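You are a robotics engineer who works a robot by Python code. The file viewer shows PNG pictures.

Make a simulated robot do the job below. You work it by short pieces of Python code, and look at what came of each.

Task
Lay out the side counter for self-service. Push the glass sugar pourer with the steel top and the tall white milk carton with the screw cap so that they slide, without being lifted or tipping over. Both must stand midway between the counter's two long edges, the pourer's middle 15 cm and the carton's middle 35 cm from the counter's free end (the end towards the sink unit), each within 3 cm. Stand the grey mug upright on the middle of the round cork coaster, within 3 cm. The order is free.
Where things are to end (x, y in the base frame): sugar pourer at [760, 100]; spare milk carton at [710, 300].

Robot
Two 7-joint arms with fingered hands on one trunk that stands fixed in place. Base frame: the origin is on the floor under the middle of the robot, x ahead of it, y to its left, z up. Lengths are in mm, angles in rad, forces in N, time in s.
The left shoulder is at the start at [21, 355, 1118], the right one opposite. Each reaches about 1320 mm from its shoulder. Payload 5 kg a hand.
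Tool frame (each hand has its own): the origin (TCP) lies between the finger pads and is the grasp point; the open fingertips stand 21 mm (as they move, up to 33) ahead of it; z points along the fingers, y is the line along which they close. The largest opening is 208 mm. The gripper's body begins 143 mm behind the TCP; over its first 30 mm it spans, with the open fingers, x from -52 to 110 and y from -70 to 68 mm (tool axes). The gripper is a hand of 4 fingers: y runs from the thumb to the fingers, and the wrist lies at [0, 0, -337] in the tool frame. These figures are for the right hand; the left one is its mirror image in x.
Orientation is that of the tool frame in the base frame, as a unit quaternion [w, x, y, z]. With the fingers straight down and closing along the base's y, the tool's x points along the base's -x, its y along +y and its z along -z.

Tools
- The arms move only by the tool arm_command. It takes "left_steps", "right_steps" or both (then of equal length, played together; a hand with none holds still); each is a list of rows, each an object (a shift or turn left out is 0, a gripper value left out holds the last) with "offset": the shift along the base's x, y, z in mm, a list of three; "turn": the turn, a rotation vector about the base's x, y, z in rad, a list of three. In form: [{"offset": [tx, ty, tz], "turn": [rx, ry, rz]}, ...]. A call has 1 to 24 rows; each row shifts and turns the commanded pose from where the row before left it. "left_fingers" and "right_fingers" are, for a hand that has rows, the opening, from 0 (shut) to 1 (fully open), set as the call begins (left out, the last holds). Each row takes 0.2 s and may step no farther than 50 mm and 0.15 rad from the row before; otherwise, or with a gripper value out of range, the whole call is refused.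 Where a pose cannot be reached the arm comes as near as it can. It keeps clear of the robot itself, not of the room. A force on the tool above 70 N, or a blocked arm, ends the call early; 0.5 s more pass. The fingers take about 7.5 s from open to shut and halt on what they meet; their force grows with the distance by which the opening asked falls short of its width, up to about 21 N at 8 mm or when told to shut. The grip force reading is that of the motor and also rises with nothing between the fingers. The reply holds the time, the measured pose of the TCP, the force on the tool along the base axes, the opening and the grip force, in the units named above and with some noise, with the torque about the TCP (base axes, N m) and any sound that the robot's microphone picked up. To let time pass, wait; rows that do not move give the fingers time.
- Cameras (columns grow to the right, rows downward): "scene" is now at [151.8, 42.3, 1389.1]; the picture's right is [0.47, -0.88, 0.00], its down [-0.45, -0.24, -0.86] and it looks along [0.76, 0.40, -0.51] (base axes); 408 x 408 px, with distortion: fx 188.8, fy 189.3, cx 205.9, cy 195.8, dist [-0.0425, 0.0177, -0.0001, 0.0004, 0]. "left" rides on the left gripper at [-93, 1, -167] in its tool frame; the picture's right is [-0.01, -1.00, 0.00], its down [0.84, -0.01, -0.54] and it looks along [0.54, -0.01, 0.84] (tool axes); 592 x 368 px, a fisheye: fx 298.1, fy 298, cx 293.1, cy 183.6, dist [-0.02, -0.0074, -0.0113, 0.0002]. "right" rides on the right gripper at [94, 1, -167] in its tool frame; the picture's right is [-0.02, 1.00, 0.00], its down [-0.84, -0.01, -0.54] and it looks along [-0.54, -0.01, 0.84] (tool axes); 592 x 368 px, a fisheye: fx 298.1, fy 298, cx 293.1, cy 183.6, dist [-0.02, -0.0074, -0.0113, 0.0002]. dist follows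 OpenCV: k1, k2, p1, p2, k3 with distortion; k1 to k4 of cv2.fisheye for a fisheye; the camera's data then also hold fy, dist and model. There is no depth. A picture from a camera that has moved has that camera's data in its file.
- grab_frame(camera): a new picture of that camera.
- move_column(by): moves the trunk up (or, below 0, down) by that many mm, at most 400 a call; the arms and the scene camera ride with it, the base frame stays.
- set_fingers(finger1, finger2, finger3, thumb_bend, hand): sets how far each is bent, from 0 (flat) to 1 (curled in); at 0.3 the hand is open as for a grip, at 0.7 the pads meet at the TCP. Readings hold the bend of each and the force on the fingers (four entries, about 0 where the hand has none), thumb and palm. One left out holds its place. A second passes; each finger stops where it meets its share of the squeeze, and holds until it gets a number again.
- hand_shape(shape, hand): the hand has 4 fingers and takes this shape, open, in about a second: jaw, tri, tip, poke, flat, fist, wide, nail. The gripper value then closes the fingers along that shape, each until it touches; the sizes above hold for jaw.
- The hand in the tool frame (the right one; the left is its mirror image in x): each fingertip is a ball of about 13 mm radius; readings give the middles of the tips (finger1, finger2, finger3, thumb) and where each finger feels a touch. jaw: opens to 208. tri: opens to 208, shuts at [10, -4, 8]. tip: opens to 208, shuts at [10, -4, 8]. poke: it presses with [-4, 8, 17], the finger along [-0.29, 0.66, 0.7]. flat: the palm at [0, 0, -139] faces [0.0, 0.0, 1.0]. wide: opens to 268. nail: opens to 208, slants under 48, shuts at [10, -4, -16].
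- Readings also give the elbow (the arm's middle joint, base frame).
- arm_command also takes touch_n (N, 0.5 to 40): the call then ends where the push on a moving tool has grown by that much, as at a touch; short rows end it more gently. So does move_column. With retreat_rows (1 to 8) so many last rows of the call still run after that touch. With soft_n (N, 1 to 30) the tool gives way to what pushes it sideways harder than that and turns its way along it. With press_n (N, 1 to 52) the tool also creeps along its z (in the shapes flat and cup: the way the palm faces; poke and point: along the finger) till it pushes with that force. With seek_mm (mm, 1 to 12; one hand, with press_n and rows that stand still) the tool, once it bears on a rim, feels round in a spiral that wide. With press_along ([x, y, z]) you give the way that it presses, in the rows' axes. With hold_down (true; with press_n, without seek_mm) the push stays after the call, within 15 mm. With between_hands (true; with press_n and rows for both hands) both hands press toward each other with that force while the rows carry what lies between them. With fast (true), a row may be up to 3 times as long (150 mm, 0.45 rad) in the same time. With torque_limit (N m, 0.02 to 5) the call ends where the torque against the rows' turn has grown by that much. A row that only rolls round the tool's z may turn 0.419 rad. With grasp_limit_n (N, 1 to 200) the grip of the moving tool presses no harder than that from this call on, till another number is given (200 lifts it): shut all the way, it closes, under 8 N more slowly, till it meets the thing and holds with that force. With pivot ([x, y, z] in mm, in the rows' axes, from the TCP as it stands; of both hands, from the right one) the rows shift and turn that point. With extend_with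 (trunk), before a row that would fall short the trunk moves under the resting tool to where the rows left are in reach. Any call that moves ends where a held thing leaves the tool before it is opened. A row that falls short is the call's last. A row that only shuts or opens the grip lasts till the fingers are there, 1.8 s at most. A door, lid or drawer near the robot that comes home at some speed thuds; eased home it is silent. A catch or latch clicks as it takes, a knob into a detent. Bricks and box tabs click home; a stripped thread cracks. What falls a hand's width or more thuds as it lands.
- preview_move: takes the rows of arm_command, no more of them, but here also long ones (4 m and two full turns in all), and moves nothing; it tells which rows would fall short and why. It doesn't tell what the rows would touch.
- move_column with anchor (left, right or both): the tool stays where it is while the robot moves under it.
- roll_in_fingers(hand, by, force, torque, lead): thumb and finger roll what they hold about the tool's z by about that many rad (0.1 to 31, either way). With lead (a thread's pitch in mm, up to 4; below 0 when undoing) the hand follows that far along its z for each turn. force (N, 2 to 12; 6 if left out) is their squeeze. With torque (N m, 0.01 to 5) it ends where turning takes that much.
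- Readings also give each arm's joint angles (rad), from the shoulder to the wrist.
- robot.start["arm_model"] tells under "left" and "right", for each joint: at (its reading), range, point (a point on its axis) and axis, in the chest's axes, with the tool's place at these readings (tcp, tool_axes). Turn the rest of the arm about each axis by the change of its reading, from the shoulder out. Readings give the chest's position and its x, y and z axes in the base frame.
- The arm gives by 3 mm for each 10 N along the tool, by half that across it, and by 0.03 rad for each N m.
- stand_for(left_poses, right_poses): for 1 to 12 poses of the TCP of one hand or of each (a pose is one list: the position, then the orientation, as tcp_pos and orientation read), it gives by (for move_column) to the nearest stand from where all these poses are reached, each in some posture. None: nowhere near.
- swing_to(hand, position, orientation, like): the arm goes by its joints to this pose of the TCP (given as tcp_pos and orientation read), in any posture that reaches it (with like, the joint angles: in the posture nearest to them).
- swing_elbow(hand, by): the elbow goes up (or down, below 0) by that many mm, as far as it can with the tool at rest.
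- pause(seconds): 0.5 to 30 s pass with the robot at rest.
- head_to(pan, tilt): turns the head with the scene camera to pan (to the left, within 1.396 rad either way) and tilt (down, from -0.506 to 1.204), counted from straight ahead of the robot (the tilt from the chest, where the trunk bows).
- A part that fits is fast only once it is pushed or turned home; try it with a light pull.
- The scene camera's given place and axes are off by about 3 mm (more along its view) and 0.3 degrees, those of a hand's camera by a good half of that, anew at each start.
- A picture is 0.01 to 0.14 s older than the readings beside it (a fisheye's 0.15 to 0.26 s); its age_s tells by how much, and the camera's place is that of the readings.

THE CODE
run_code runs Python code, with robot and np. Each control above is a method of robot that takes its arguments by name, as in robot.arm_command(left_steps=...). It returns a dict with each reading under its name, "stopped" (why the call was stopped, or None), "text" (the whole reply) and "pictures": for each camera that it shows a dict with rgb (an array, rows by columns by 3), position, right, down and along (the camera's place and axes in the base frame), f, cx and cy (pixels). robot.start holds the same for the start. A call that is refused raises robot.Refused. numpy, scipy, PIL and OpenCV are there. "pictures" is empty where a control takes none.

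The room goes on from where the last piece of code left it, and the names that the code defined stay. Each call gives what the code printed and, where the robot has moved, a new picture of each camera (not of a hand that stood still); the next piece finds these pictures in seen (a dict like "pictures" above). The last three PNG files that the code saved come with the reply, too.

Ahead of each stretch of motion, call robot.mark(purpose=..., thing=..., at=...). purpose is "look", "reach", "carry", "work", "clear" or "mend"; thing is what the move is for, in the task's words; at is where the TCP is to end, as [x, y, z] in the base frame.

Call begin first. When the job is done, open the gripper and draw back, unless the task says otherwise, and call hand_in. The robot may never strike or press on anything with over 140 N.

Request:
begin()

```text
The code runs in /workdir/runs/start0.
t: 0.0
left_tcp_pos: [498.0, 455.5, 1255.3]
left_orientation: [0.0, -0.214, 0.977, 0.001]
left_wrist_force: [0.9, 0.7, -0.2]
left_ft_torque: [0.04, -0.02, 0.02]
left_opening: 207.9
left_gripper_force: 0.0
left_shape: jaw
left_bend: [0.3, 0.3, 0.3, 0.3]
left_finger forces: [0.0, 0.1, 0.1, 0.0, 0.0, 0.0]
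left_fingertips: [[-28.8, 116.9, 8.0], [29.2, 117.6, 8.3], [28.6, -116.8, 7.5], [-28.8, -117.5, 8.3]]
left_joint angles: [-0.101, 2.407, 0.578, 1.766, -0.672, 1.696, -0.579]
left_elbow: [95.3, 680.9, 1505.7]
right_tcp_pos: [572.4, -0.1, 1293.6]
right_orientation: [0.0, -0.214, 0.977, -0.001]
right_wrist_force: [-0.9, 0.3, -0.2]
right_ft_torque: [-0.02, -0.04, -0.02]
right_opening: 208.0
right_gripper_force: 0.1
right_shape: jaw
right_bend: [0.3, 0.3, 0.3, 0.3]
right_finger forces: [0.1, 0.0, 0.1, 0.0, 0.1, 0.0]
right_fingertips: [[29.6, 116.2, 9.1], [-29.0, 116.1, 9.2], [-28.6, -116.7, 8.4], [29.1, -116.4, 8.3]]
right_joint angles: [2.253, 0.166, -1.456, 1.278, -0.958, 1.941, 2.412]
right_elbow: [417.0, -401.9, 1438.0]
trunk travel left (down, up): [-496.0, 125.0]
chest position: [2.1, -0.7, 1117.7]
chest axes: [[1.0, 0.0, -0.0053], [0.0, 1.0, 0.0], [0.0053, 0.0, 1.0]]
head pan, tilt: [0.489, 0.539]
at 0 s; pictures: scene, right, left
```

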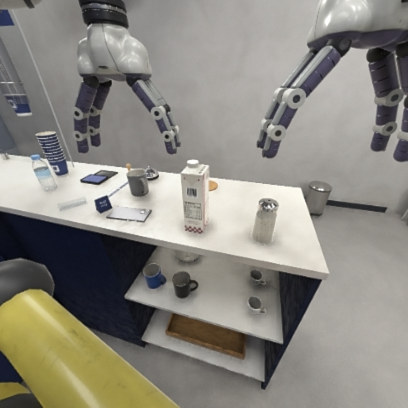

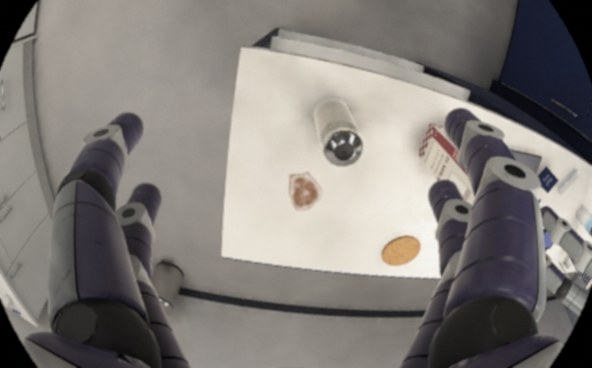

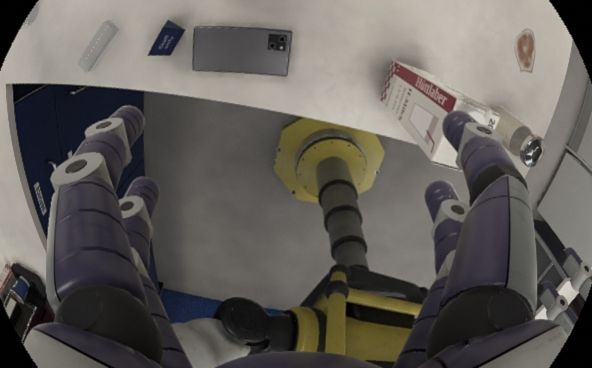

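```python
import cv2, json
from PIL import Image
s=robot.start
print([k for k in s])
for k,p in s['pictures'].items():
    print(k,{a:(b if a!='rgb' else b.shape) for a,b in p.items()})
print(s['arm_model'])
def up(p,name,k=3,box=None):
    im=p['rgb']
    if box: im=im[box[1]:box[3],box[0]:box[2]]
    Image.fromarray(cv2.resize(np.ascontiguousarray(im),None,fx=k,fy=k,interpolation=cv2.INTER_CUBIC)).save(name)
P0=s['pictures']
up(P0['scene'],'a.png',3);up(P0['right'],'b.png',2.5);up(P0['left'],'c.png',2.5)
```

```text
['stopped', 'text', 't', 'left_tcp_pos', 'left_orientation', 'left_wrist_force', 'left_ft_torque', 'left_opening', 'left_gripper_force', 'left_shape', 'left_bend', 'left_finger forces', 'left_fingertips', 'left_joint angles', 'left_elbow', 'right_tcp_pos', 'right_orientation', 'right_wrist_force', 'right_ft_torque', 'right_opening', 'right_gripper_force', 'right_shape', 'right_bend', 'right_finger forces', 'right_fingertips', 'right_joint angles', 'right_elbow', 'trunk travel left (down, up)', 'chest position', 'chest axes', 'head pan, tilt', 'pictures', 'arm_model']
scene {'position': array([ 151.8,   42.3, 1389.1]), 'right': array([ 0.4697, -0.8828,  0.    ]), 'down': array([-0.453 , -0.2411, -0.8583]), 'along': array([ 0.7577,  0.4032, -0.5132]), 'f': 188.8, 'cx': 205.9, 'cy': 195.8, 'fy': 189.3, 'dist': array([-0.0425,  0.0177, -0.0001,  0.0004,  0.    ]), 'model': 'radial', 'age_s': 0.052, 'rgb': (408, 408, 3)}
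right {'position': array([ 483.4,  -36.5, 1460.2]), 'right': array([-4.017e-01,  9.158e-01,  8.000e-04]), 'down': array([0.7719, 0.3381, 0.5385]), 'along': array([ 0.4928,  0.2169, -0.8426]), 'f': 298.1, 'cx': 293.1, 'cy': 183.6, 'fy': 298.0, 'dist': array([-0.02  , -0.0074, -0.0113,  0.0002]), 'model': 'fisheye', 'age_s': 0.186, 'rgb': (368, 592, 3)}
left {'position': array([ 581.1,  495.8, 1421.1]), 'right': array([ 0.4324, -0.9016, -0.001 ]), 'down': array([-0.7598, -0.365 ,  0.5381]), 'along': array([-0.4855, -0.2318, -0.8429]), 'f': 298.1, 'cx': 293.1, 'cy': 183.6, 'fy': 298.0, 'dist': array([-0.02  , -0.0074, -0.0113,  0.0002]), 'model': 'fisheye', 'age_s': 0.197, 'rgb': (368, 592, 3)}
{'left': {'at': [-0.10105, 2.40629, 0.57701, 1.76697, -0.67125, 1.69646, -0.57893], 'range': [[-1.15192, 2.96706], [-0.40143, 2.56563], [-2.56563, 2.56563], [0.03491, 2.51327], [-2.86234, 2.86234], [-2.00713, 2.00713], [-3.00197, 3.00197]], 'point': [[20.0, 268.6, 0.0], [20.0, 355.3, 0.0], [31.5, 457.9, 112.8], [90.5, 682.1, 386.4], [225.9, 624.3, 434.9], [494.5, 455.5, 476.6], [494.8, 455.5, 421.6]], 'axis': [[0.0, -1.0, 0.0], [0.9949, 0.0, -0.101], [-0.0749, -0.6708, -0.7378], [0.486, 0.6216, -0.6144], [-0.8395, 0.5275, -0.1303], [0.5317, 0.8469, 0.0029], [-0.0058, 0.0002, 1.0]], 'slides': [False, False, False, False, False, False, False], 'tcp': [496.4, 455.4, 139.5], 'tool_axes': [[-0.9084, -0.418, -0.0052], [-0.418, 0.9084, -0.0026], [0.0058, -0.0002, -1.0]]}, 'right': {'at': [2.25357, 0.16511, -1.4556, 1.27741, -0.95731, 1.94168, 2.4117], 'range': [[-1.15192, 2.96706], [-0.40143, 2.56563], [-2.56563, 2.56563], [0.03491, 2.51327], [-2.86234, 2.86234], [-2.00713, 2.00713], [-3.00197, 3.00197]], 'point': [[20.0, -268.6, 0.0], [20.0, -355.3, 0.0], [137.0, -380.4, 95.2], [412.0, -402.6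, 324.3], [479.8, -285.0, 399.2], [567.1, -0.1, 515.6], [567.4, -0.1, 460.6]], 'axis': [[0.0, -1.0, 0.0], [0.631, 0.0, -0.7758], [0.7653, -0.1643, 0.6224], [-0.6415, -0.1134, 0.7587], [0.2731, 0.8905, 0.364], [-0.9555, 0.2951, -0.0049], [0.0052, 0.0002, -1.0]], 'slides': [False, False, False, False, False, False, False], 'tcp': [568.9, -0.1, 178.5], 'tool_axes': [[-0.9088, -0.4172, -0.0048], [-0.4172, 0.9088, -0.002], [0.0052, 0.0002, -1.0]]}}
at 0 s; pictures: a.png, b.png, c.png
```

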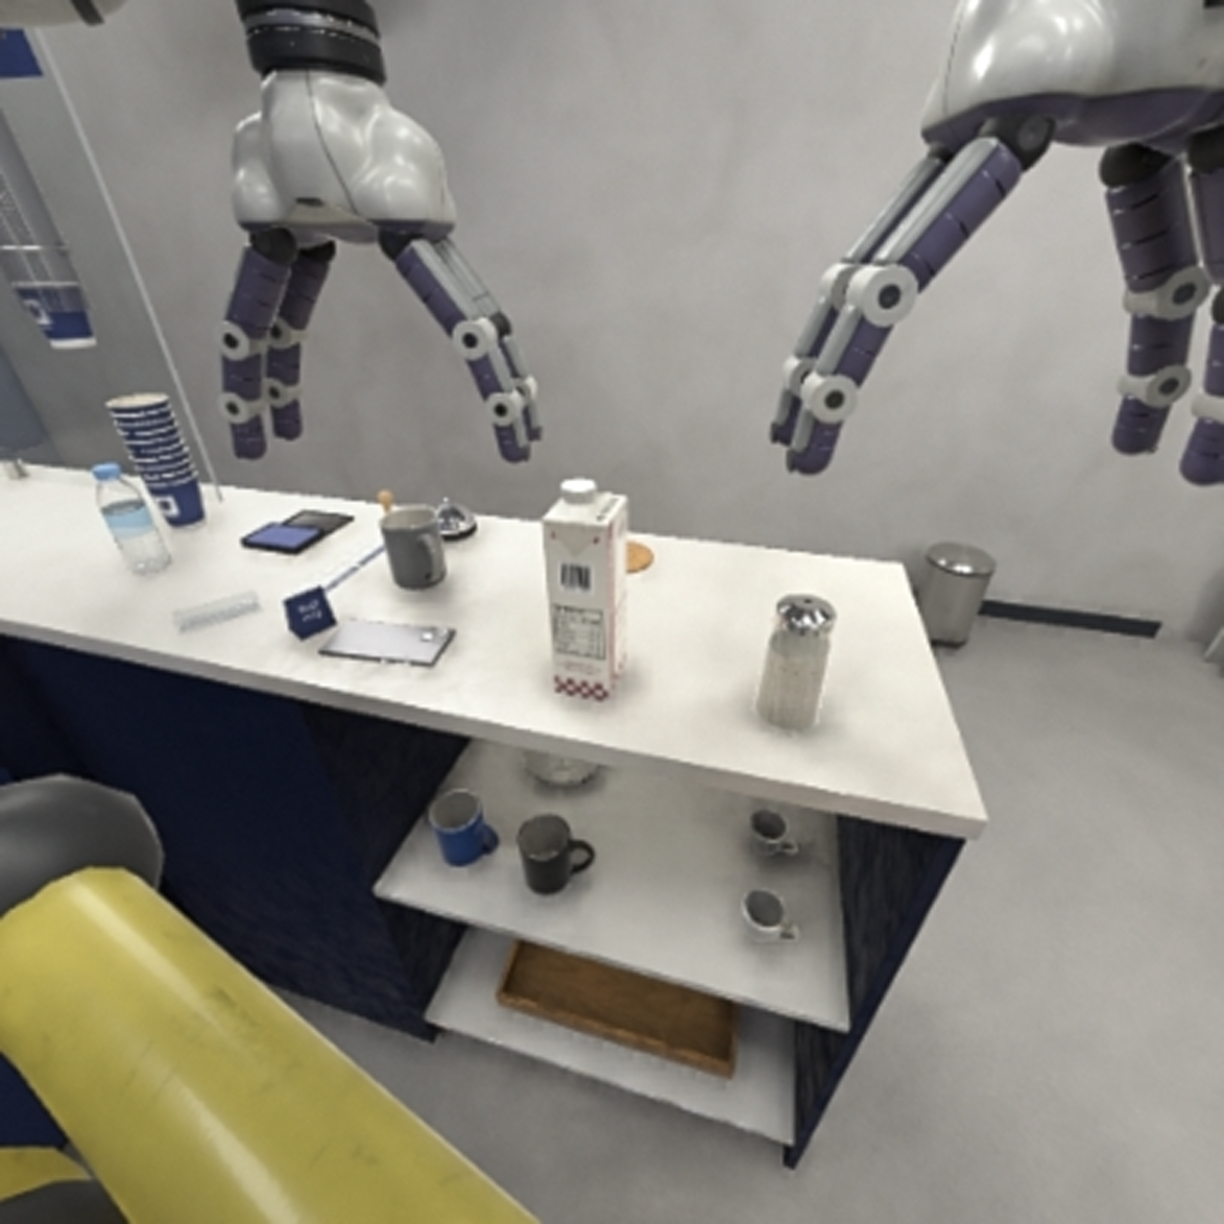

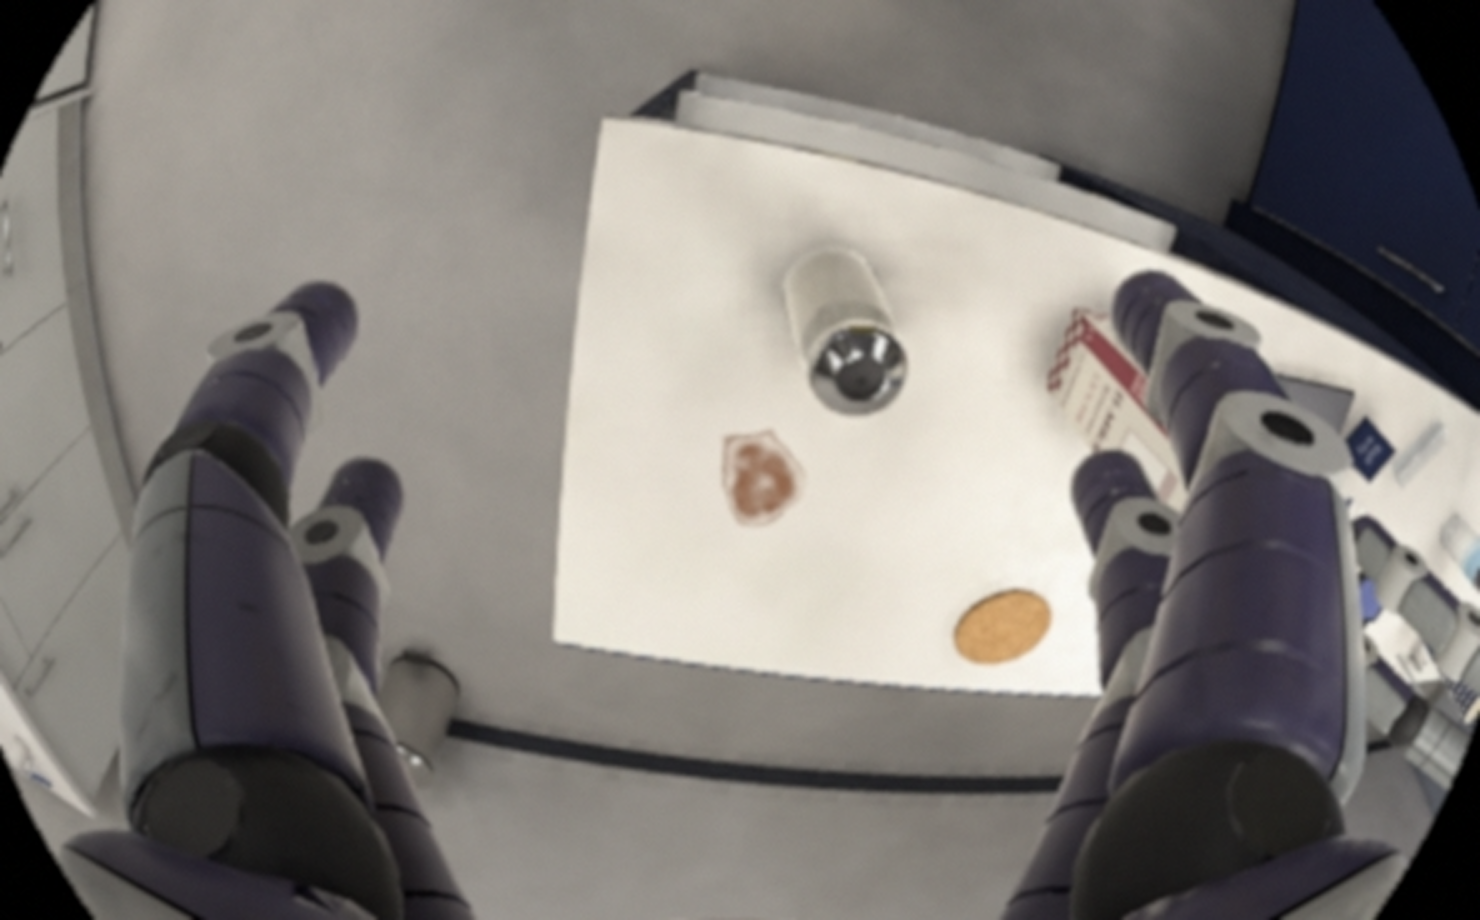

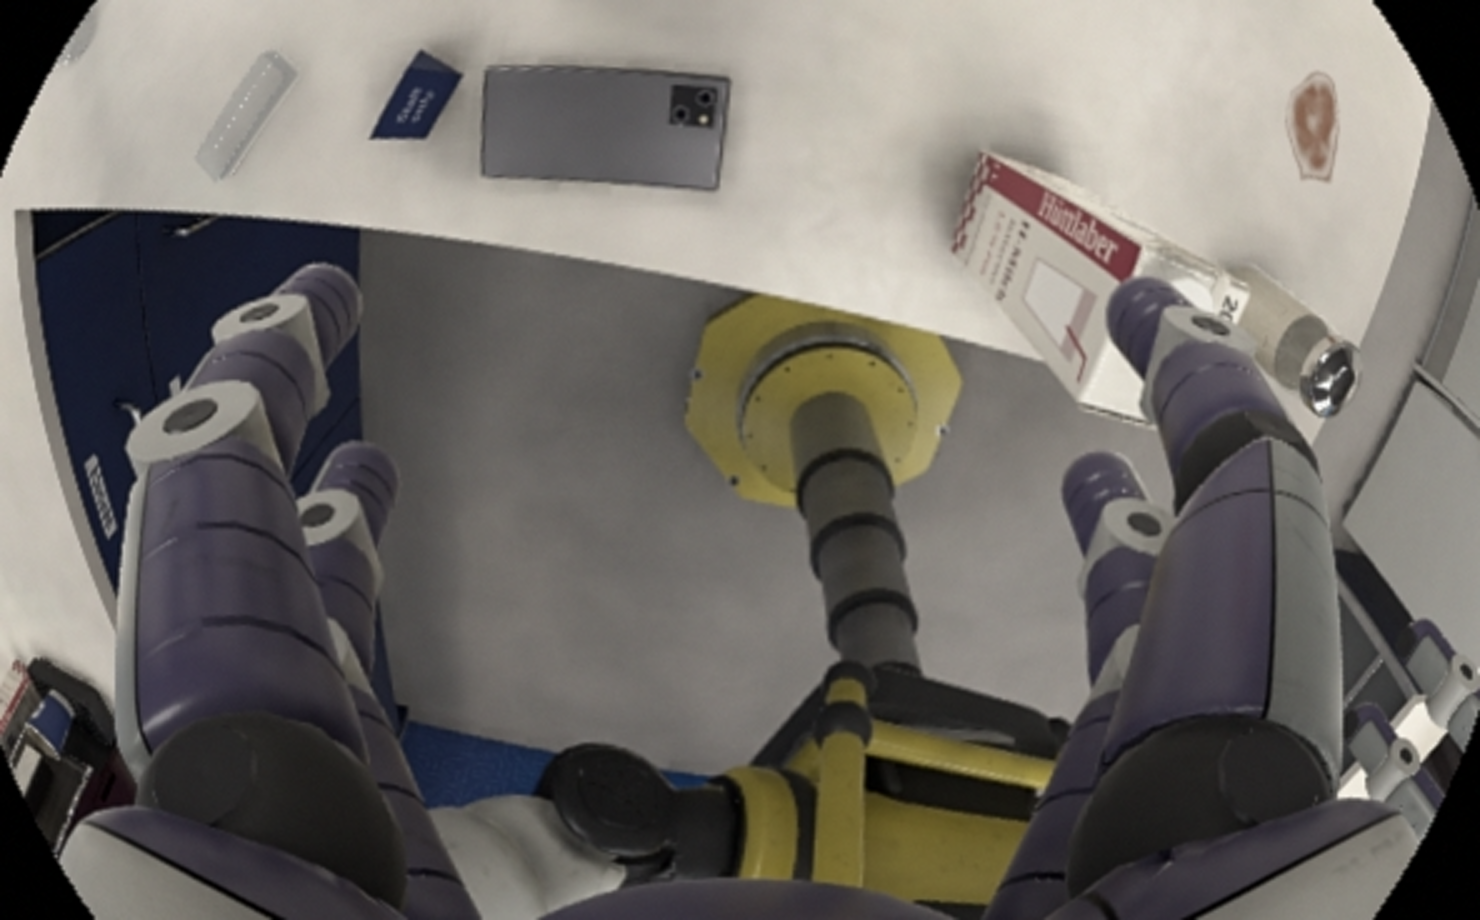

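```python
def ray(p,u,v):
    K=np.array([[p['f'],0,p['cx']],[0,p.get('fy',p['f']),p['cy']],[0,0,1.]])
    pt=np.array([[[u,v]]],float)
    if p['model']=='fisheye':
        xd=(u-p['cx'])/p['f']; yd=(v-p['cy'])/p['fy']; td=np.hypot(xd,yd); th=td
        k=p['dist']
        for i in range(30):
            th=td/(1+k[0]*th**2+k[1]*th**4+k[2]*th**6+k[3]*th**8)
        d=np.array([np.sin(th)*xd/max(td,1e-9),np.sin(th)*yd/max(td,1e-9),np.cos(th)])
    else:
        x,y=cv2.undistortPointsIter(pt,K,np.array(p['dist']),None,None,(3,100,1e-9))[0,0]; d=np.array([x,y,1.])
    w=d[0]*np.array(p['right'])+d[1]*np.array(p['down'])+d[2]*np.array(p['along'])
    return np.array(p['position'],float),w/np.linalg.norm(w)
def proj(p,X):
    X=np.atleast_2d(np.array(X,float))-p['position']
    c=np.stack([X@p['right'],X@p['down'],X@p['along']],1); k=p['dist']
    if p['model']=='fisheye':
        r=np.hypot(c[:,0],c[:,1]); th=np.arctan2(r,c[:,2]); td=th*(1+k[0]*th**2+k[1]*th**4+k[2]*th**6+k[3]*th**8)
        x=c[:,0]/np.maximum(r,1e-9)*td;y=c[:,1]/np.maximum(r,1e-9)*td
    else:
        a=c[:,0]/c[:,2];b=c[:,1]/c[:,2];r2=a*a+b*b;g=1+k[0]*r2+k[1]*r2**2+k[4]*r2**3
        x=a*g+2*k[2]*a*b+k[3]*(r2+2*a*a);y=b*g+k[2]*(r2+2*b*b)+2*k[3]*a*b
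    return np.stack([x*p['f']+p['cx'],y*p['fy']+p['cy']],1)
def onz(p,u,v,z):
    o,d=ray(p,u,v); return o+d*(z-o[2])/d[2]
def tri(*obs):
    A=np.zeros((3,3));b=np.zeros(3);R=[]
    for p,u,v in obs:
        o,d=ray(p,u,v);M=np.eye(3)-np.outer(d,d);A+=M;b+=M@o;R.append((o,M))
    X=np.linalg.solve(A,b);return X.round(1),[round(float(np.linalg.norm(M@(X-o))),1) for o,M in R]
def px(u,v,k,box=(0,0)): return ((u+.5)/k-.5+box[0],(v+.5)/k-.5+box[1])
S,Rr,L=P0['scene'],P0['right'],P0['left']
np.set_printoptions(suppress=True,precision=3)
print('near corner',tri((S,*px(987,820,3)),(Rr,*px(603,119,2.5))))
print('far corner',tri((S,*px(903,564,3)),(Rr,*px(554,640,2.5))))
print('pourer top',tri((S,*px(807,603,3)),(Rr,*px(860,380,2.5)),(L,*px(1338,380,2.5))))
print('stain',tri((Rr,*px(762,480,2.5)),(L,*px(1314,126,2.5))))
print('phone',tri((S,*px(456,629,3)),(L,*px(730,78,2.5))),tri((S,*px(432,664,3)),(L,*px(718,189,2.5))),tri((S,*px(320,652,3)),(L,*px(483,176,2.5))))
up(S,'a.png',8,(110,140,240,250));up(S,'b.png',8,(170,150,300,260));up(Rr,'c.png',6,(270,80,480,280))
```

```text
near corner (array([562.1, -90.3, 983.5]), [1.2, 1.2])
far corner (array([1015. ,   12.9,  984.1]), [0.9, 0.9])
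pourer top (array([ 616.3,   96.1, 1109.6]), [3.6, 1.1, 3.4])
stain (array([772.7, 115.6, 978. ]), [0.9, 0.9])
phone (array([560.3, 487.5, 990.2]), [1.0, 1.0]) (array([496.7, 465.6, 988.7]), [0.3, 0.3]) (array([450. , 598.6, 989.1]), [1.1, 1.1])
at 0 s; pictures: a.png, b.png, c.png
```

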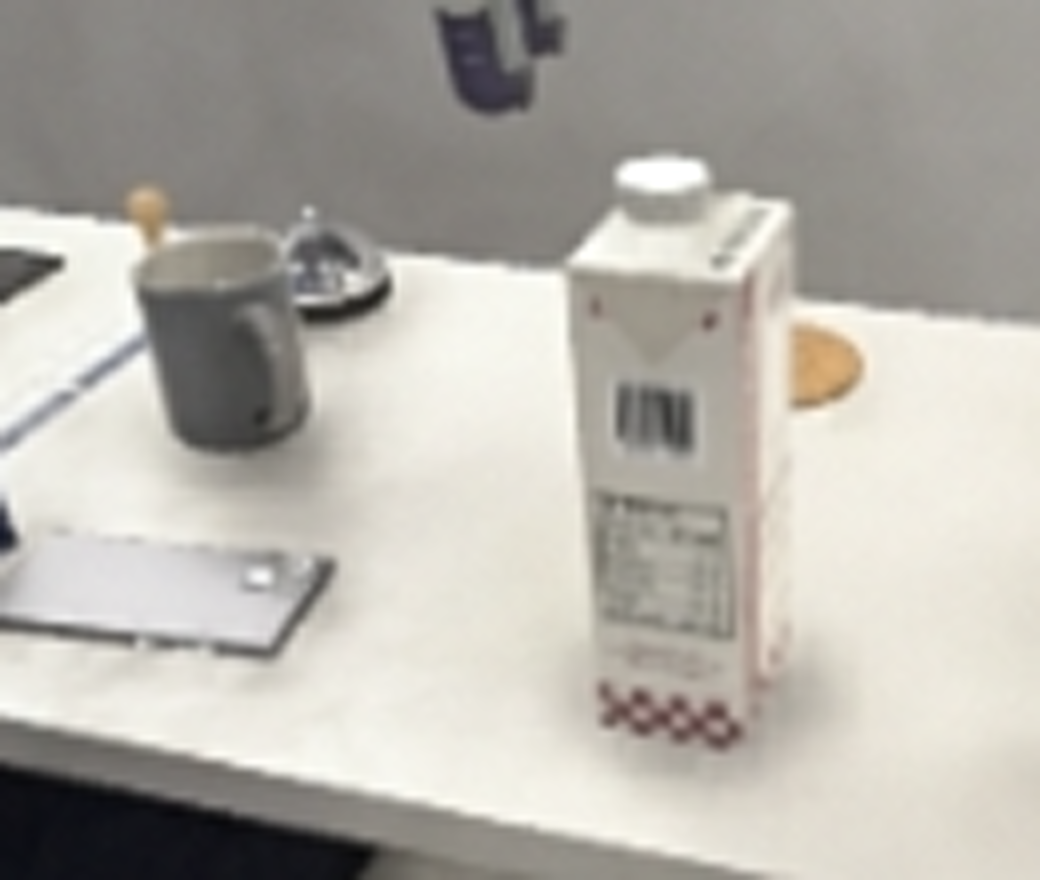

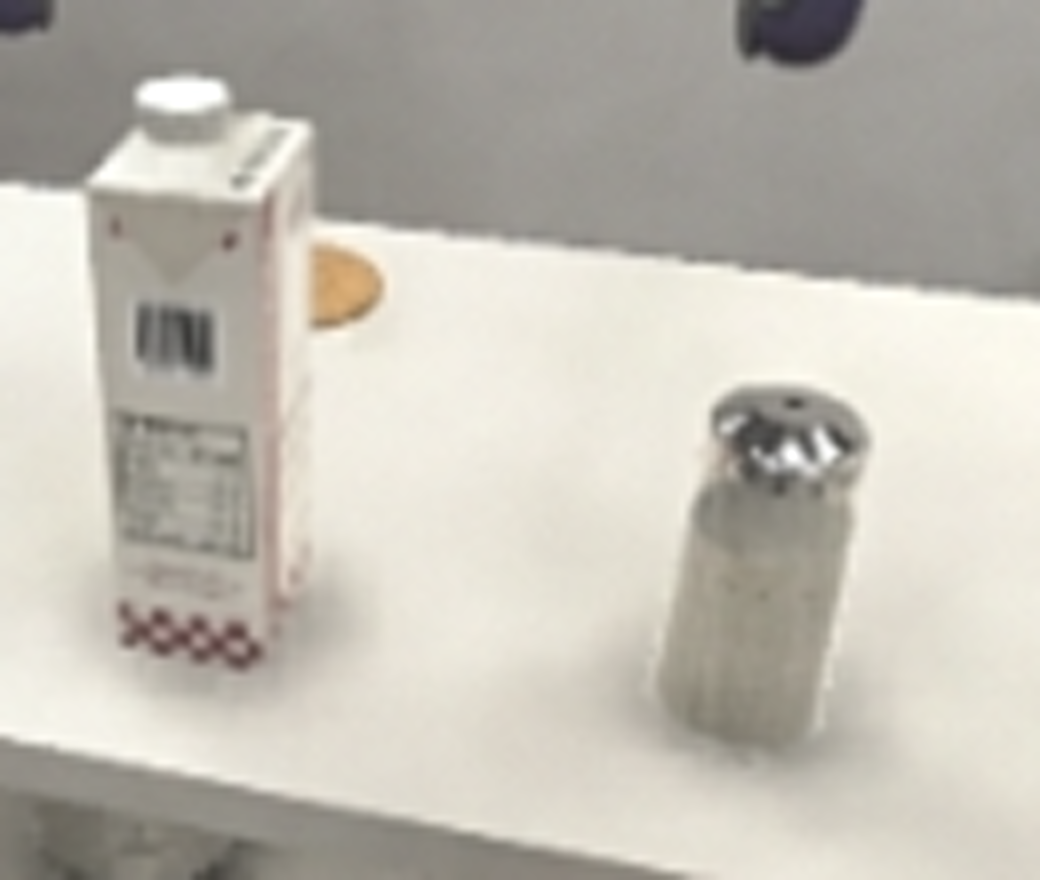

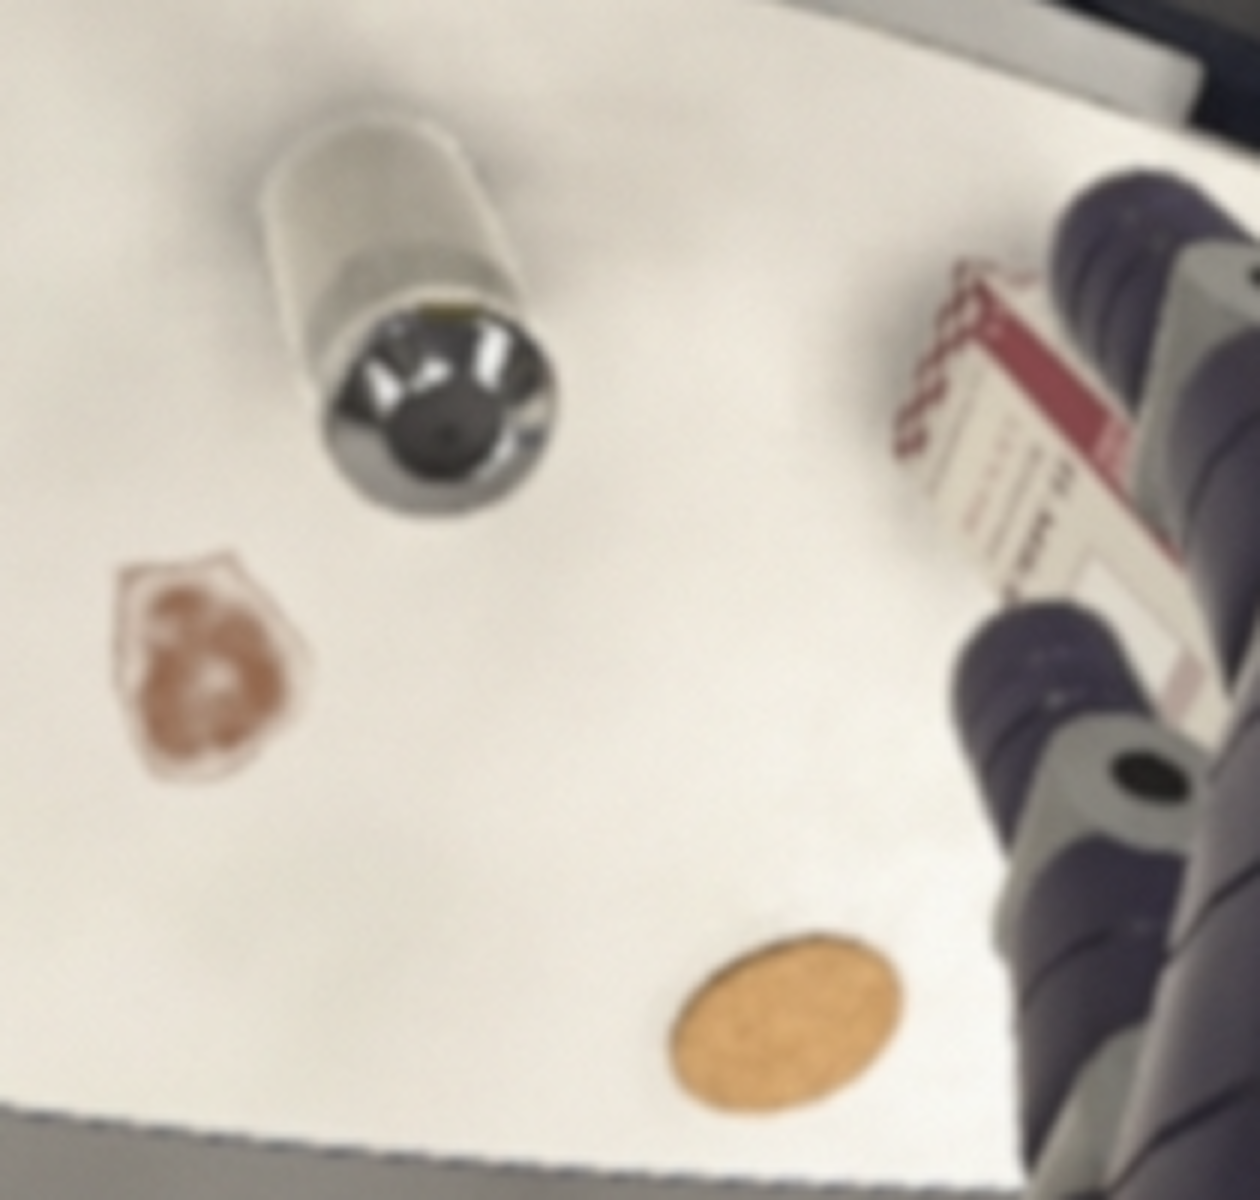

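```python
def grab(cam,n=6):
    ps=[robot.grab_frame(camera=cam)['pictures'][cam] for i in range(n)]
    p=dict(ps[-1]);p['rgb']=np.mean([q['rgb'] for q in ps],0).round().astype(np.uint8);return p
S=grab('scene');Rr=grab('right');L=grab('left')
print(S['position'],Rr['position'],L['position'])
ZT=982
b=(110,140)
for n,(u,v) in dict(fl=(598,730),fr=(745,752),br=(788,660)).items(): print(n,onz(S,*px(u,v,8,b),ZT))
b2=(270,80)
for n,(u,v) in dict(fr=(962,260),br=(893,455)).items(): print('R',n,onz(Rr,*px(u,v,6,b2),ZT))
for n,(u,v) in dict(bl=(982,150),fl=(950,250)).items(): print('L',n,onz(L,*px(u,v,2.5),ZT))
print('top fl',tri((S,*px(570,263,8,b)),(L,*px(1082,405,2.5))))
print('coaster',[onz(Rr,*px(u,v,6,b2),ZT+4) for u,v in [(670,1045),(903,995),(820,935),(755,1113),(787,1023)]])
print('coaster S',[onz(S,*px(u,v,8,b),ZT+4) for u,v in [(862,365),(800,325),(800,403)]])
print('mug bottom',[onz(S,*px(u,v,8,b),ZT) for u,v in [(175,430),(235,452),(305,415)]])
for z in (1070,1075,1080,1085):print('mug top',z,[onz(S,*px(u,v,8,b),z) for u,v in [(135,272),(290,245),(210,228),(215,290)]])
up(S,'a.png',14,(115,150,175,210));up(L,'b.png',6,(370,40,560,190));up(S,'c.png',8,(130,240,280,330))
```

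```text
[ 151.8   42.3 1389.1] [ 483.4  -36.5 1460.2] [ 581.1  495.8 1421.1]
fl [527.181 320.657 982.   ]
fr [543.704 262.332 982.   ]
br [602.549 273.803 982.   ]
R fr [541.373 263.392 982.   ]
R br [607.936 280.904 982.   ]
L bl [592.307 335.926 982.   ]
L fl [526.566 320.491 982.   ]
top fl (array([ 527.2,  318.6, 1184.9]), [1.0, 1.0])
coaster [array([857.499, 355.743, 986.   ]), array([799.808, 435.933, 986.   ]), array([785.744, 379.047, 986.   ]), array([879.549, 416.928, 986.   ]), array([830.07 , 396.158, 986.   ])]
coaster S [array([855.165, 357.23 , 986.   ]), array([884.557, 412.205, 986.   ]), array([798.626, 368.298, 986.   ])]
mug bottom [array([619.997, 656.303, 982.   ]), array([618.362, 610.296, 982.   ]), array([665.667, 605.195, 982.   ])]
mug top 1070 [array([ 626.302,  667.435, 1070.   ]), array([ 690.245,  620.508, 1070.   ]), array([ 687.435,  676.807, 1070.   ]), array([ 629.597,  613.687, 1070.   ])]
mug top 1075 [array([ 618.867,  657.64 , 1075.   ]), array([ 681.808,  611.448, 1075.   ]), array([ 679.042,  666.865, 1075.   ]), array([ 622.11 ,  604.734, 1075.   ])]
mug top 1080 [array([ 611.432,  647.845, 1080.   ]), array([ 673.371,  602.388, 1080.   ]), array([ 670.649,  656.923, 1080.   ]), array([ 614.624,  595.781, 1080.   ])]
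mug top 1085 [array([ 603.997,  638.049, 1085.   ]), array([ 664.934,  593.328, 1085.   ]), array([ 662.256,  646.981, 1085.   ]), array([ 607.137,  586.828, 1085.   ])]
at 0 s; pictures: a.png, b.png, c.png
```

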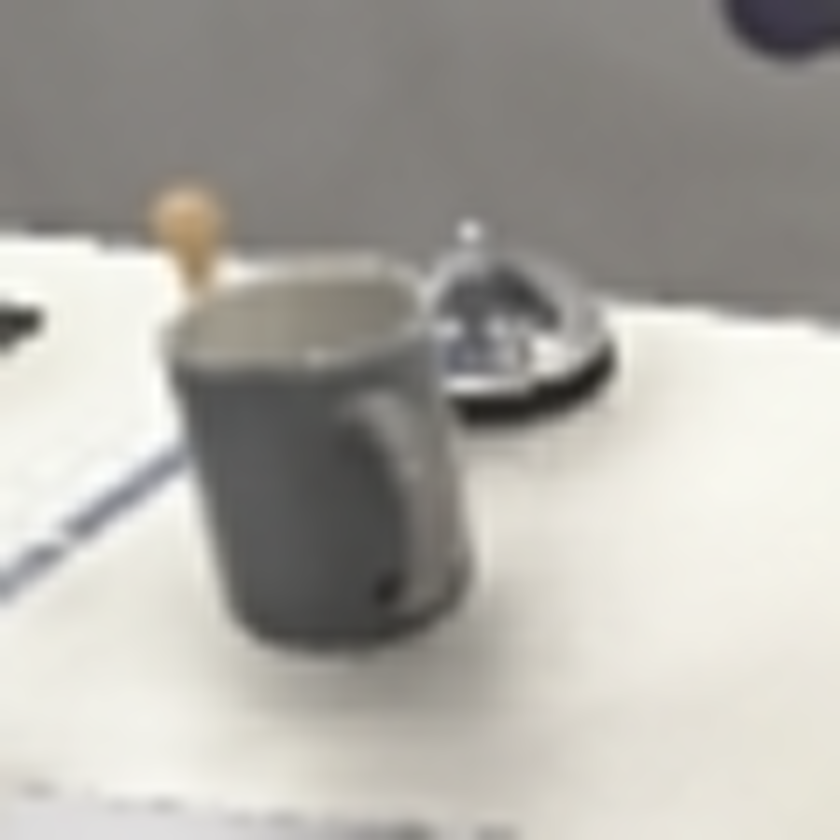

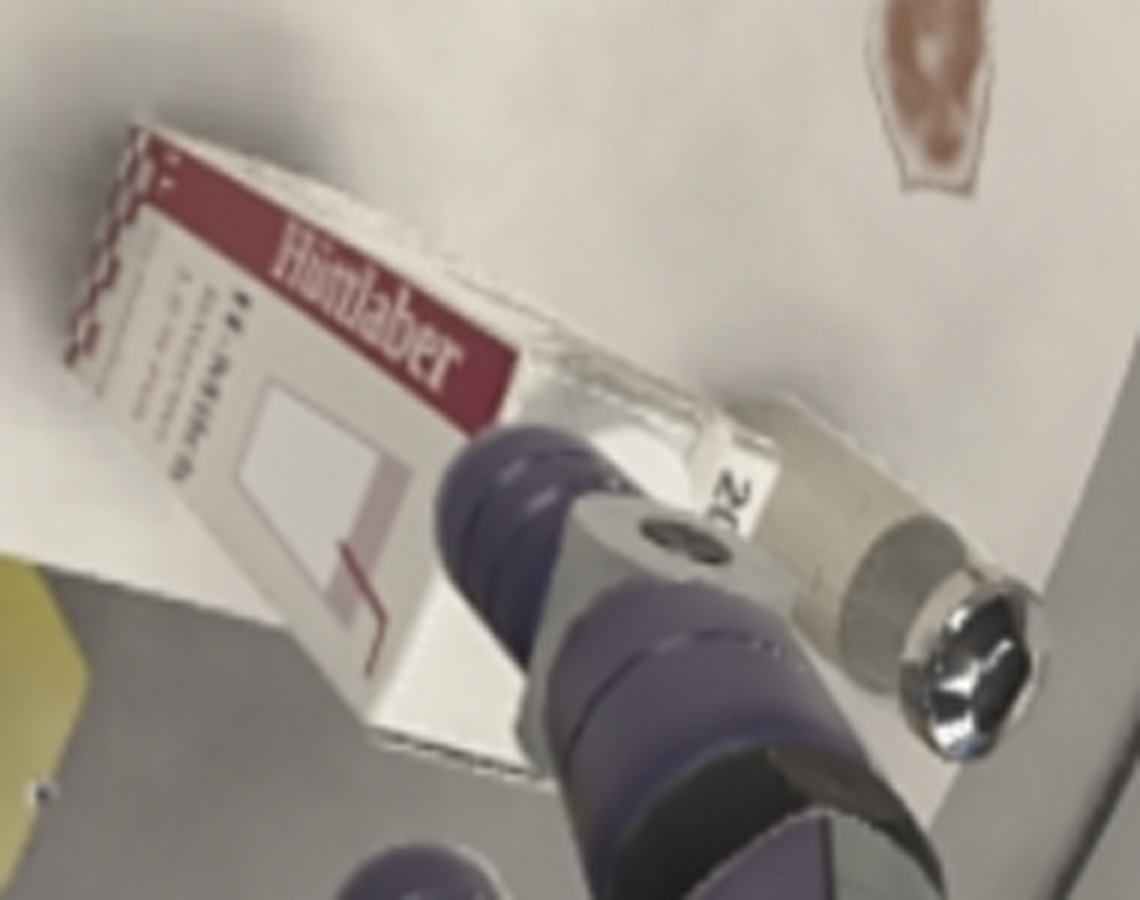

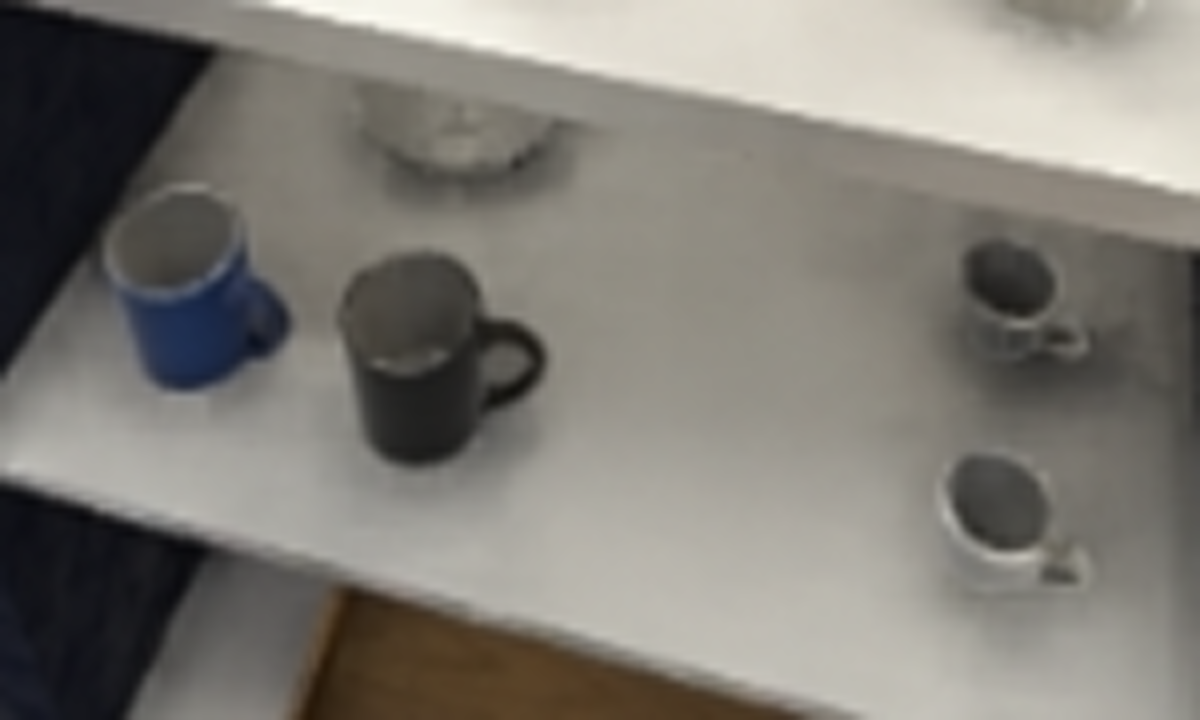

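```python
from scipy.spatial.transform import Rotation as Rot, Slerp
def circ(c,r,z,n=60):
    a=np.linspace(0,2*np.pi,n);return np.stack([c[0]+r*np.cos(a),c[1]+r*np.sin(a),np.full(n,z)],1)
def over(p,name,k,box,curves):
    im=cv2.resize(np.ascontiguousarray(p['rgb'][box[1]:box[3],box[0]:box[2]]),None,fx=k,fy=k,interpolation=cv2.INTER_CUBIC)
    for c in curves:
        q=(proj(p,c)-np.array(box[:2])+.5)*k-.5
        cv2.polylines(im,[(q*16).astype(np.int32)],False,(0,255,0),1,cv2.LINE_AA,4)
    Image.fromarray(im).save(name)
print('screen foot',onz(S,*px(218,497,3),ZT),'cups',onz(S,*px(185,520,3),ZT),'bottle',onz(S,*px(150,566,3),ZT))
print('bell',onz(S,*px(510,370,14,(115,150)),ZT),'pen',onz(S,*px(330,588,3),ZT+4),onz(S,*px(383,549,3),ZT+4),'sign',onz(S,*px(312,630,3),ZT))
print('stamp top',[onz(S,*px(188,215,14,(115,150)),z) for z in (1040,1060)])
MUG=np.array([646,633.]);PO=np.array([615,98.])
over(S,'a.png',14,(115,150,175,210),[circ(MUG,39,ZT),circ(MUG,40,ZT+95)])
over(Rr,'b.png',10,(295,85,385,180),[circ(PO,33,ZT),circ(PO,33,ZT+90),circ(PO,26,ZT+120)])
over(S,'c.png',14,(235,188,295,253),[circ(PO,33,ZT),circ(PO,33,ZT+90),circ(PO,26,ZT+120)])
```

```text
screen foot [ 690.912 1221.74   982.   ] cups [ 597.243 1163.553  982.   ] bottle [ 473.598 1029.054  982.   ]
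bell [794.947 703.196 982.   ] pen [557.581 717.144 986.   ] [678.685 745.133 986.   ] sign [481.146 655.695 982.   ]
stamp top [array([ 749.448,  802.89 , 1040.   ]), array([ 715.209,  759.316, 1060.   ])]
at 0 s; pictures: a.png, b.png, c.png
```

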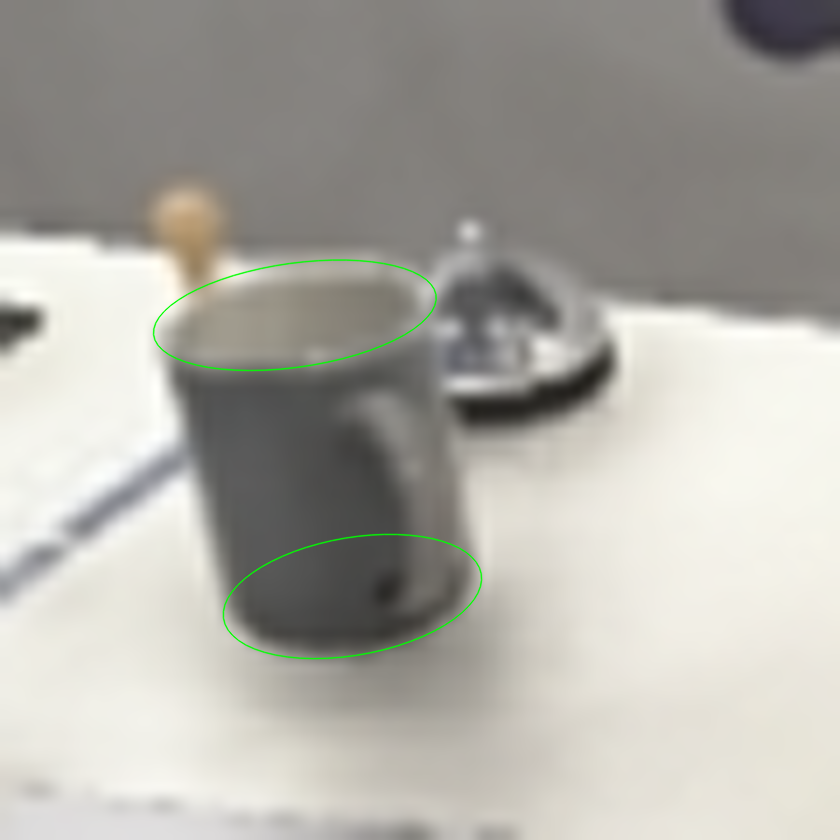

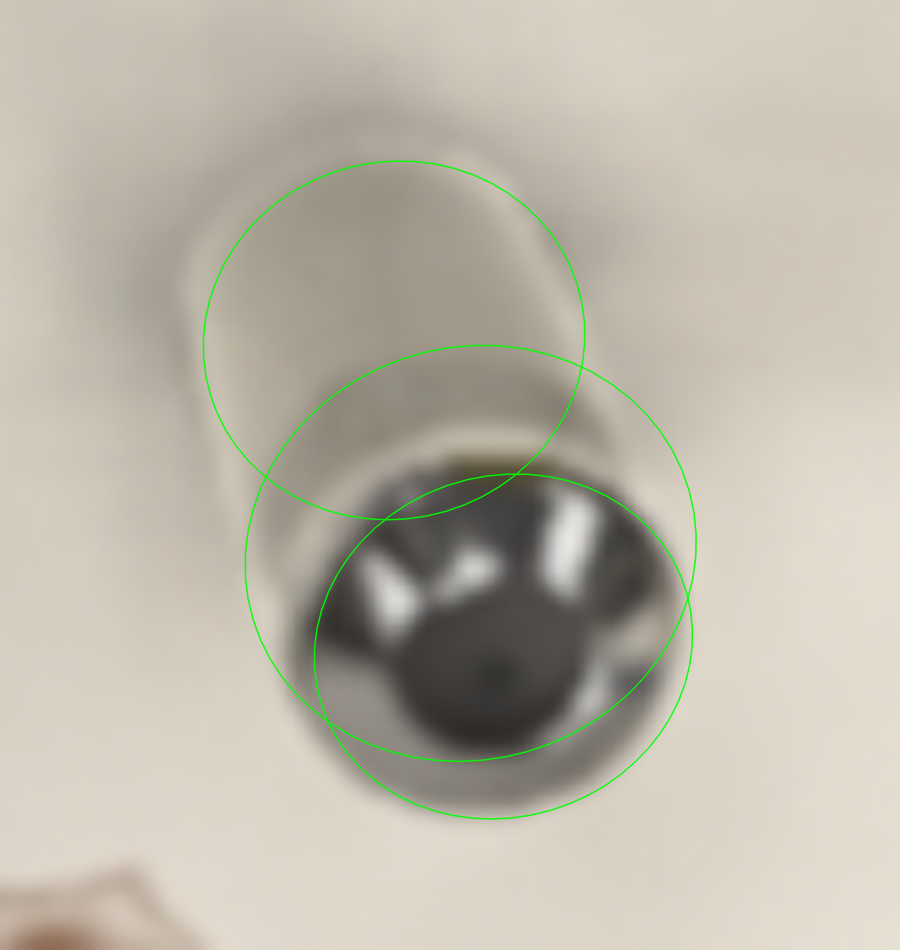

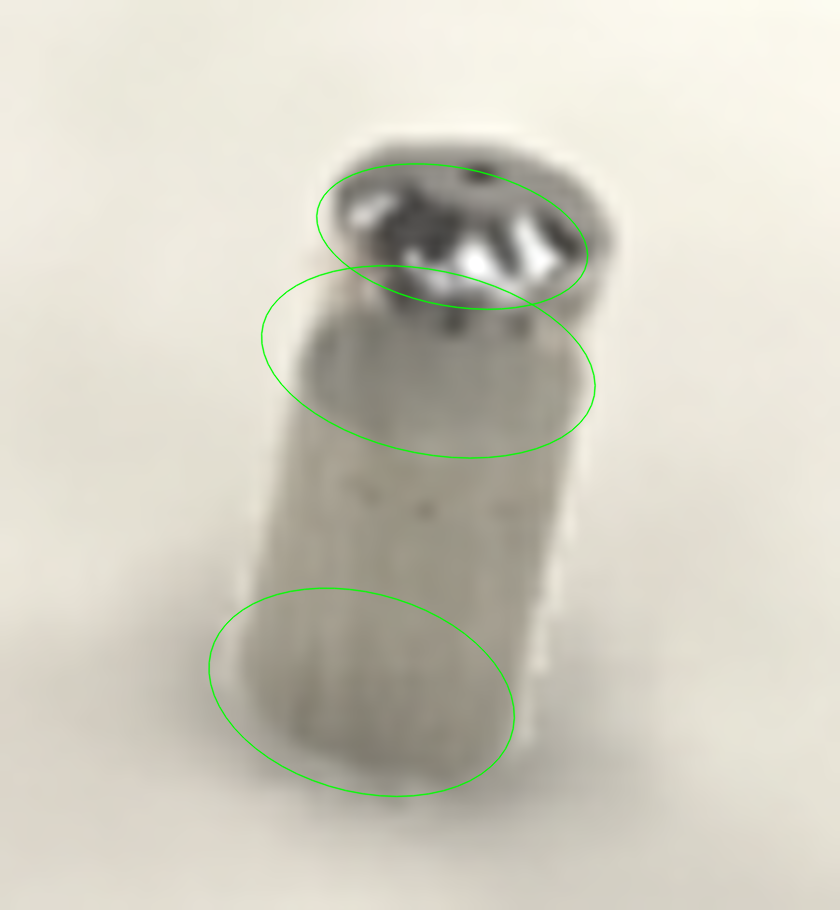

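```python
print(tri((S,*px(478,173,14,(235,188))),(Rr,*px(495,677,10,(295,85)))))
from scipy.interpolate import CubicSpline, PchipInterpolator
def q2R(q): return Rot.from_quat([q[1],q[2],q[3],q[0]])
def R2q(R): x,y,z,w=R.as_quat(); return [float(w),float(x),float(y),float(z)]
DOWN=Rot.from_matrix(np.diag([-1.,1,-1]))
def ori(yaw,pitch=0): return Rot.from_euler('z',yaw,degrees=True)*Rot.from_euler('y',-pitch,degrees=True)*DOWN
cmd={h:(np.array(s[h+'_tcp_pos'],float),q2R(s[h+'_orientation'])) for h in('left','right')}
def plan(start,pts,Rend=None,n=None,vmax=40,wmax=.12,rspan=(0,1),ramp=.3):
    p0,R0=start; P=np.array([p0]+list(pts),float); Rend=R0 if Rend is None else Rend
    d=np.r_[0,np.cumsum(np.linalg.norm(np.diff(P,axis=0),axis=1)+1e-6)]
    f=PchipInterpolator(d/d[-1],P); uu=np.linspace(0,1,400); Q=f(uu); a=np.r_[0,np.cumsum(np.linalg.norm(np.diff(Q,axis=0),axis=1)+1e-9)]
    rv=(Rend*R0.inv()).as_rotvec()
    if n is None: n=int(np.ceil(max(a[-1]/vmax,np.linalg.norm(rv)/wmax/(rspan[1]-rspan[0]),1)/(1-ramp)))
    t=(np.arange(n)+.5)/n; v=np.minimum(1,np.minimum(t,1-t)/max(ramp,1e-6)); e=np.r_[0,np.cumsum(v)/v.sum()]
    X=f(np.interp(e*a[-1],a,uu)); g=np.clip((e-rspan[0])/(rspan[1]-rspan[0]),0,1)
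    rows=[dict(offset=(X[i+1]-X[i]).tolist(),turn=(rv*(g[i+1]-g[i])).tolist()) for i in range(n)]
    return rows,(P[-1],Rend)
def show(r,h):
    print('t',r.get('t'),'stopped',r['stopped'])
    for k in('tcp_pos','orientation','wrist_force','ft_torque','opening','gripper_force','finger forces','fingertips','joint angles','elbow'): print(' ',k,r.get(h+'_'+k))
    print(' chest',r.get('chest position'),[ (k,r[k]) for k in r if k not in s])
def go(h,pts,Rend=None,fingers=None,opts={},tail=0,**kw):
    rows,end=plan(cmd[h],pts,Rend,**kw); rows+= [dict(offset=[0,0,0])]*tail
    a={h+'_steps':rows,**opts}
    if fingers is not None:a[h+'_fingers']=fingers
    r=robot.arm_command(**a)
    cmd[h]=end if not r['stopped'] else (np.array(r[h+'_tcp_pos'],float),q2R(r[h+'_orientation']))
    show(r,h);return r
def prev(h,poses):
    p,R=cmd[h];rows=[]
    for q,Q in poses:
        rows.append(dict(offset=(np.array(q,float)-p).tolist(),turn=(Q*R.inv()).as_rotvec().tolist()));p,R=np.array(q,float),Q
    print(robot.preview_move(**{h+'_steps':rows})['text'])
print(ori(0,15).as_matrix())
prev('left',[([648,634,1150],ori(70)),([648,634,1035],ori(70)),([648,634,1100],ori(70)),([831,396,1100],ori(70)),([831,396,1040],ori(70))])
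prev('right',[([520,90,1100],ori(4,15)),([525,90,1015],ori(4,15)),([690,98,1015],ori(4,15)),([470,150,1060],ori(8,15)),([470,280,1015],ori(13.5,15)),([636,282,1015],ori(13.5,15)),([540,260,1200],ori(13.5,15))])
```

```text
(array([ 613.6,   94.1, 1117.1]), [1.0, 1.0])
[[-0.966  0.     0.259]
 [ 0.     1.     0.   ]
 [-0.259  0.    -0.966]]
every row is in reach
left fingertips at the last pose, as now bent (base frame): [[731.0, 463.0, 1031.0], [712.0, 409.0, 1031.0], [932.0, 329.0, 1032.0], [951.0, 383.0, 1032.0]]
right hand would fall short: row 5, 6, 7 (row 5: the arm would meet the robot's body; short by 32.0 mm and 0.017 rad; another posture of the arm reaches the last pose; with extend_with the robot looks for a place from which the rows are in reach)
right fingertips at the last pose, as now bent (base frame): [[487.0, 367.0, 1184.0], [541.0, 380.0, 1199.0], [595.0, 154.0, 1198.0], [541.0, 140.0, 1184.0]]
at 0 s; pictures: scene
```

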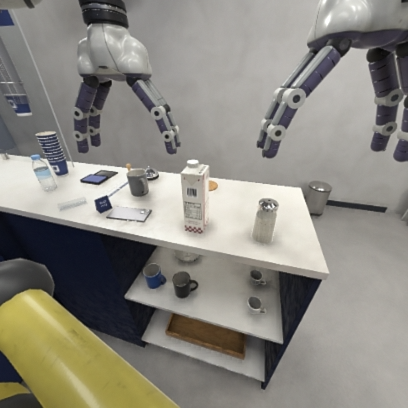

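```python
FLIP=Rot.from_euler('z',180,degrees=True)
def oriL(yaw,pitch): return ori(yaw,pitch)*FLIP
base=[([648,634,1150],ori(70)),([648,634,1035],ori(70)),([648,634,1100],ori(70)),([831,396,1100],ori(70)),([831,396,1040],ori(70)),([831,396,1140],ori(70))]
for pit in (15,12):
    prev('left',base+[([620,480,1180],ori(130)),([460,400,1120],oriL(0,pit)),([465,283,1060],oriL(13.5,pit)),([475,283,1015],oriL(13.5,pit)),([636,282,1015],oriL(13.5,pit)),([540,300,1200],oriL(13.5,pit))])
print(robot.stand_for(right_poses=[[470,280,1015]+R2q(ori(13.5,15))])['text'])
```

```text
left hand would fall short: row 6 (row 6: joint 1, 2 at its end (1 is at the shoulder); short by 30.0 mm and 0.0 rad; another posture of the arm reaches the last pose; with extend_with the robot looks for a place from which the rows are in reach)
left fingertips at the last pose, as now bent (base frame): [[543.0, 180.0, 1184.0], [597.0, 193.0, 1199.0], [542.0, 421.0, 1200.0], [488.0, 408.0, 1185.0]]
left hand would fall short: row 6 (row 6: joint 1, 2 at its end (1 is at the shoulder); short by 30.0 mm and 0.0 rad; another posture of the arm reaches the last pose; with extend_with the robot looks for a place from which the rows are in reach)
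left fingertips at the last pose, as now bent (base frame): [[542.0, 180.0, 1185.0], [597.0, 193.0, 1197.0], [542.0, 421.0, 1198.0], [487.0, 407.0, 1186.0]]
by: 0.0
at 0 s; pictures: scene
```

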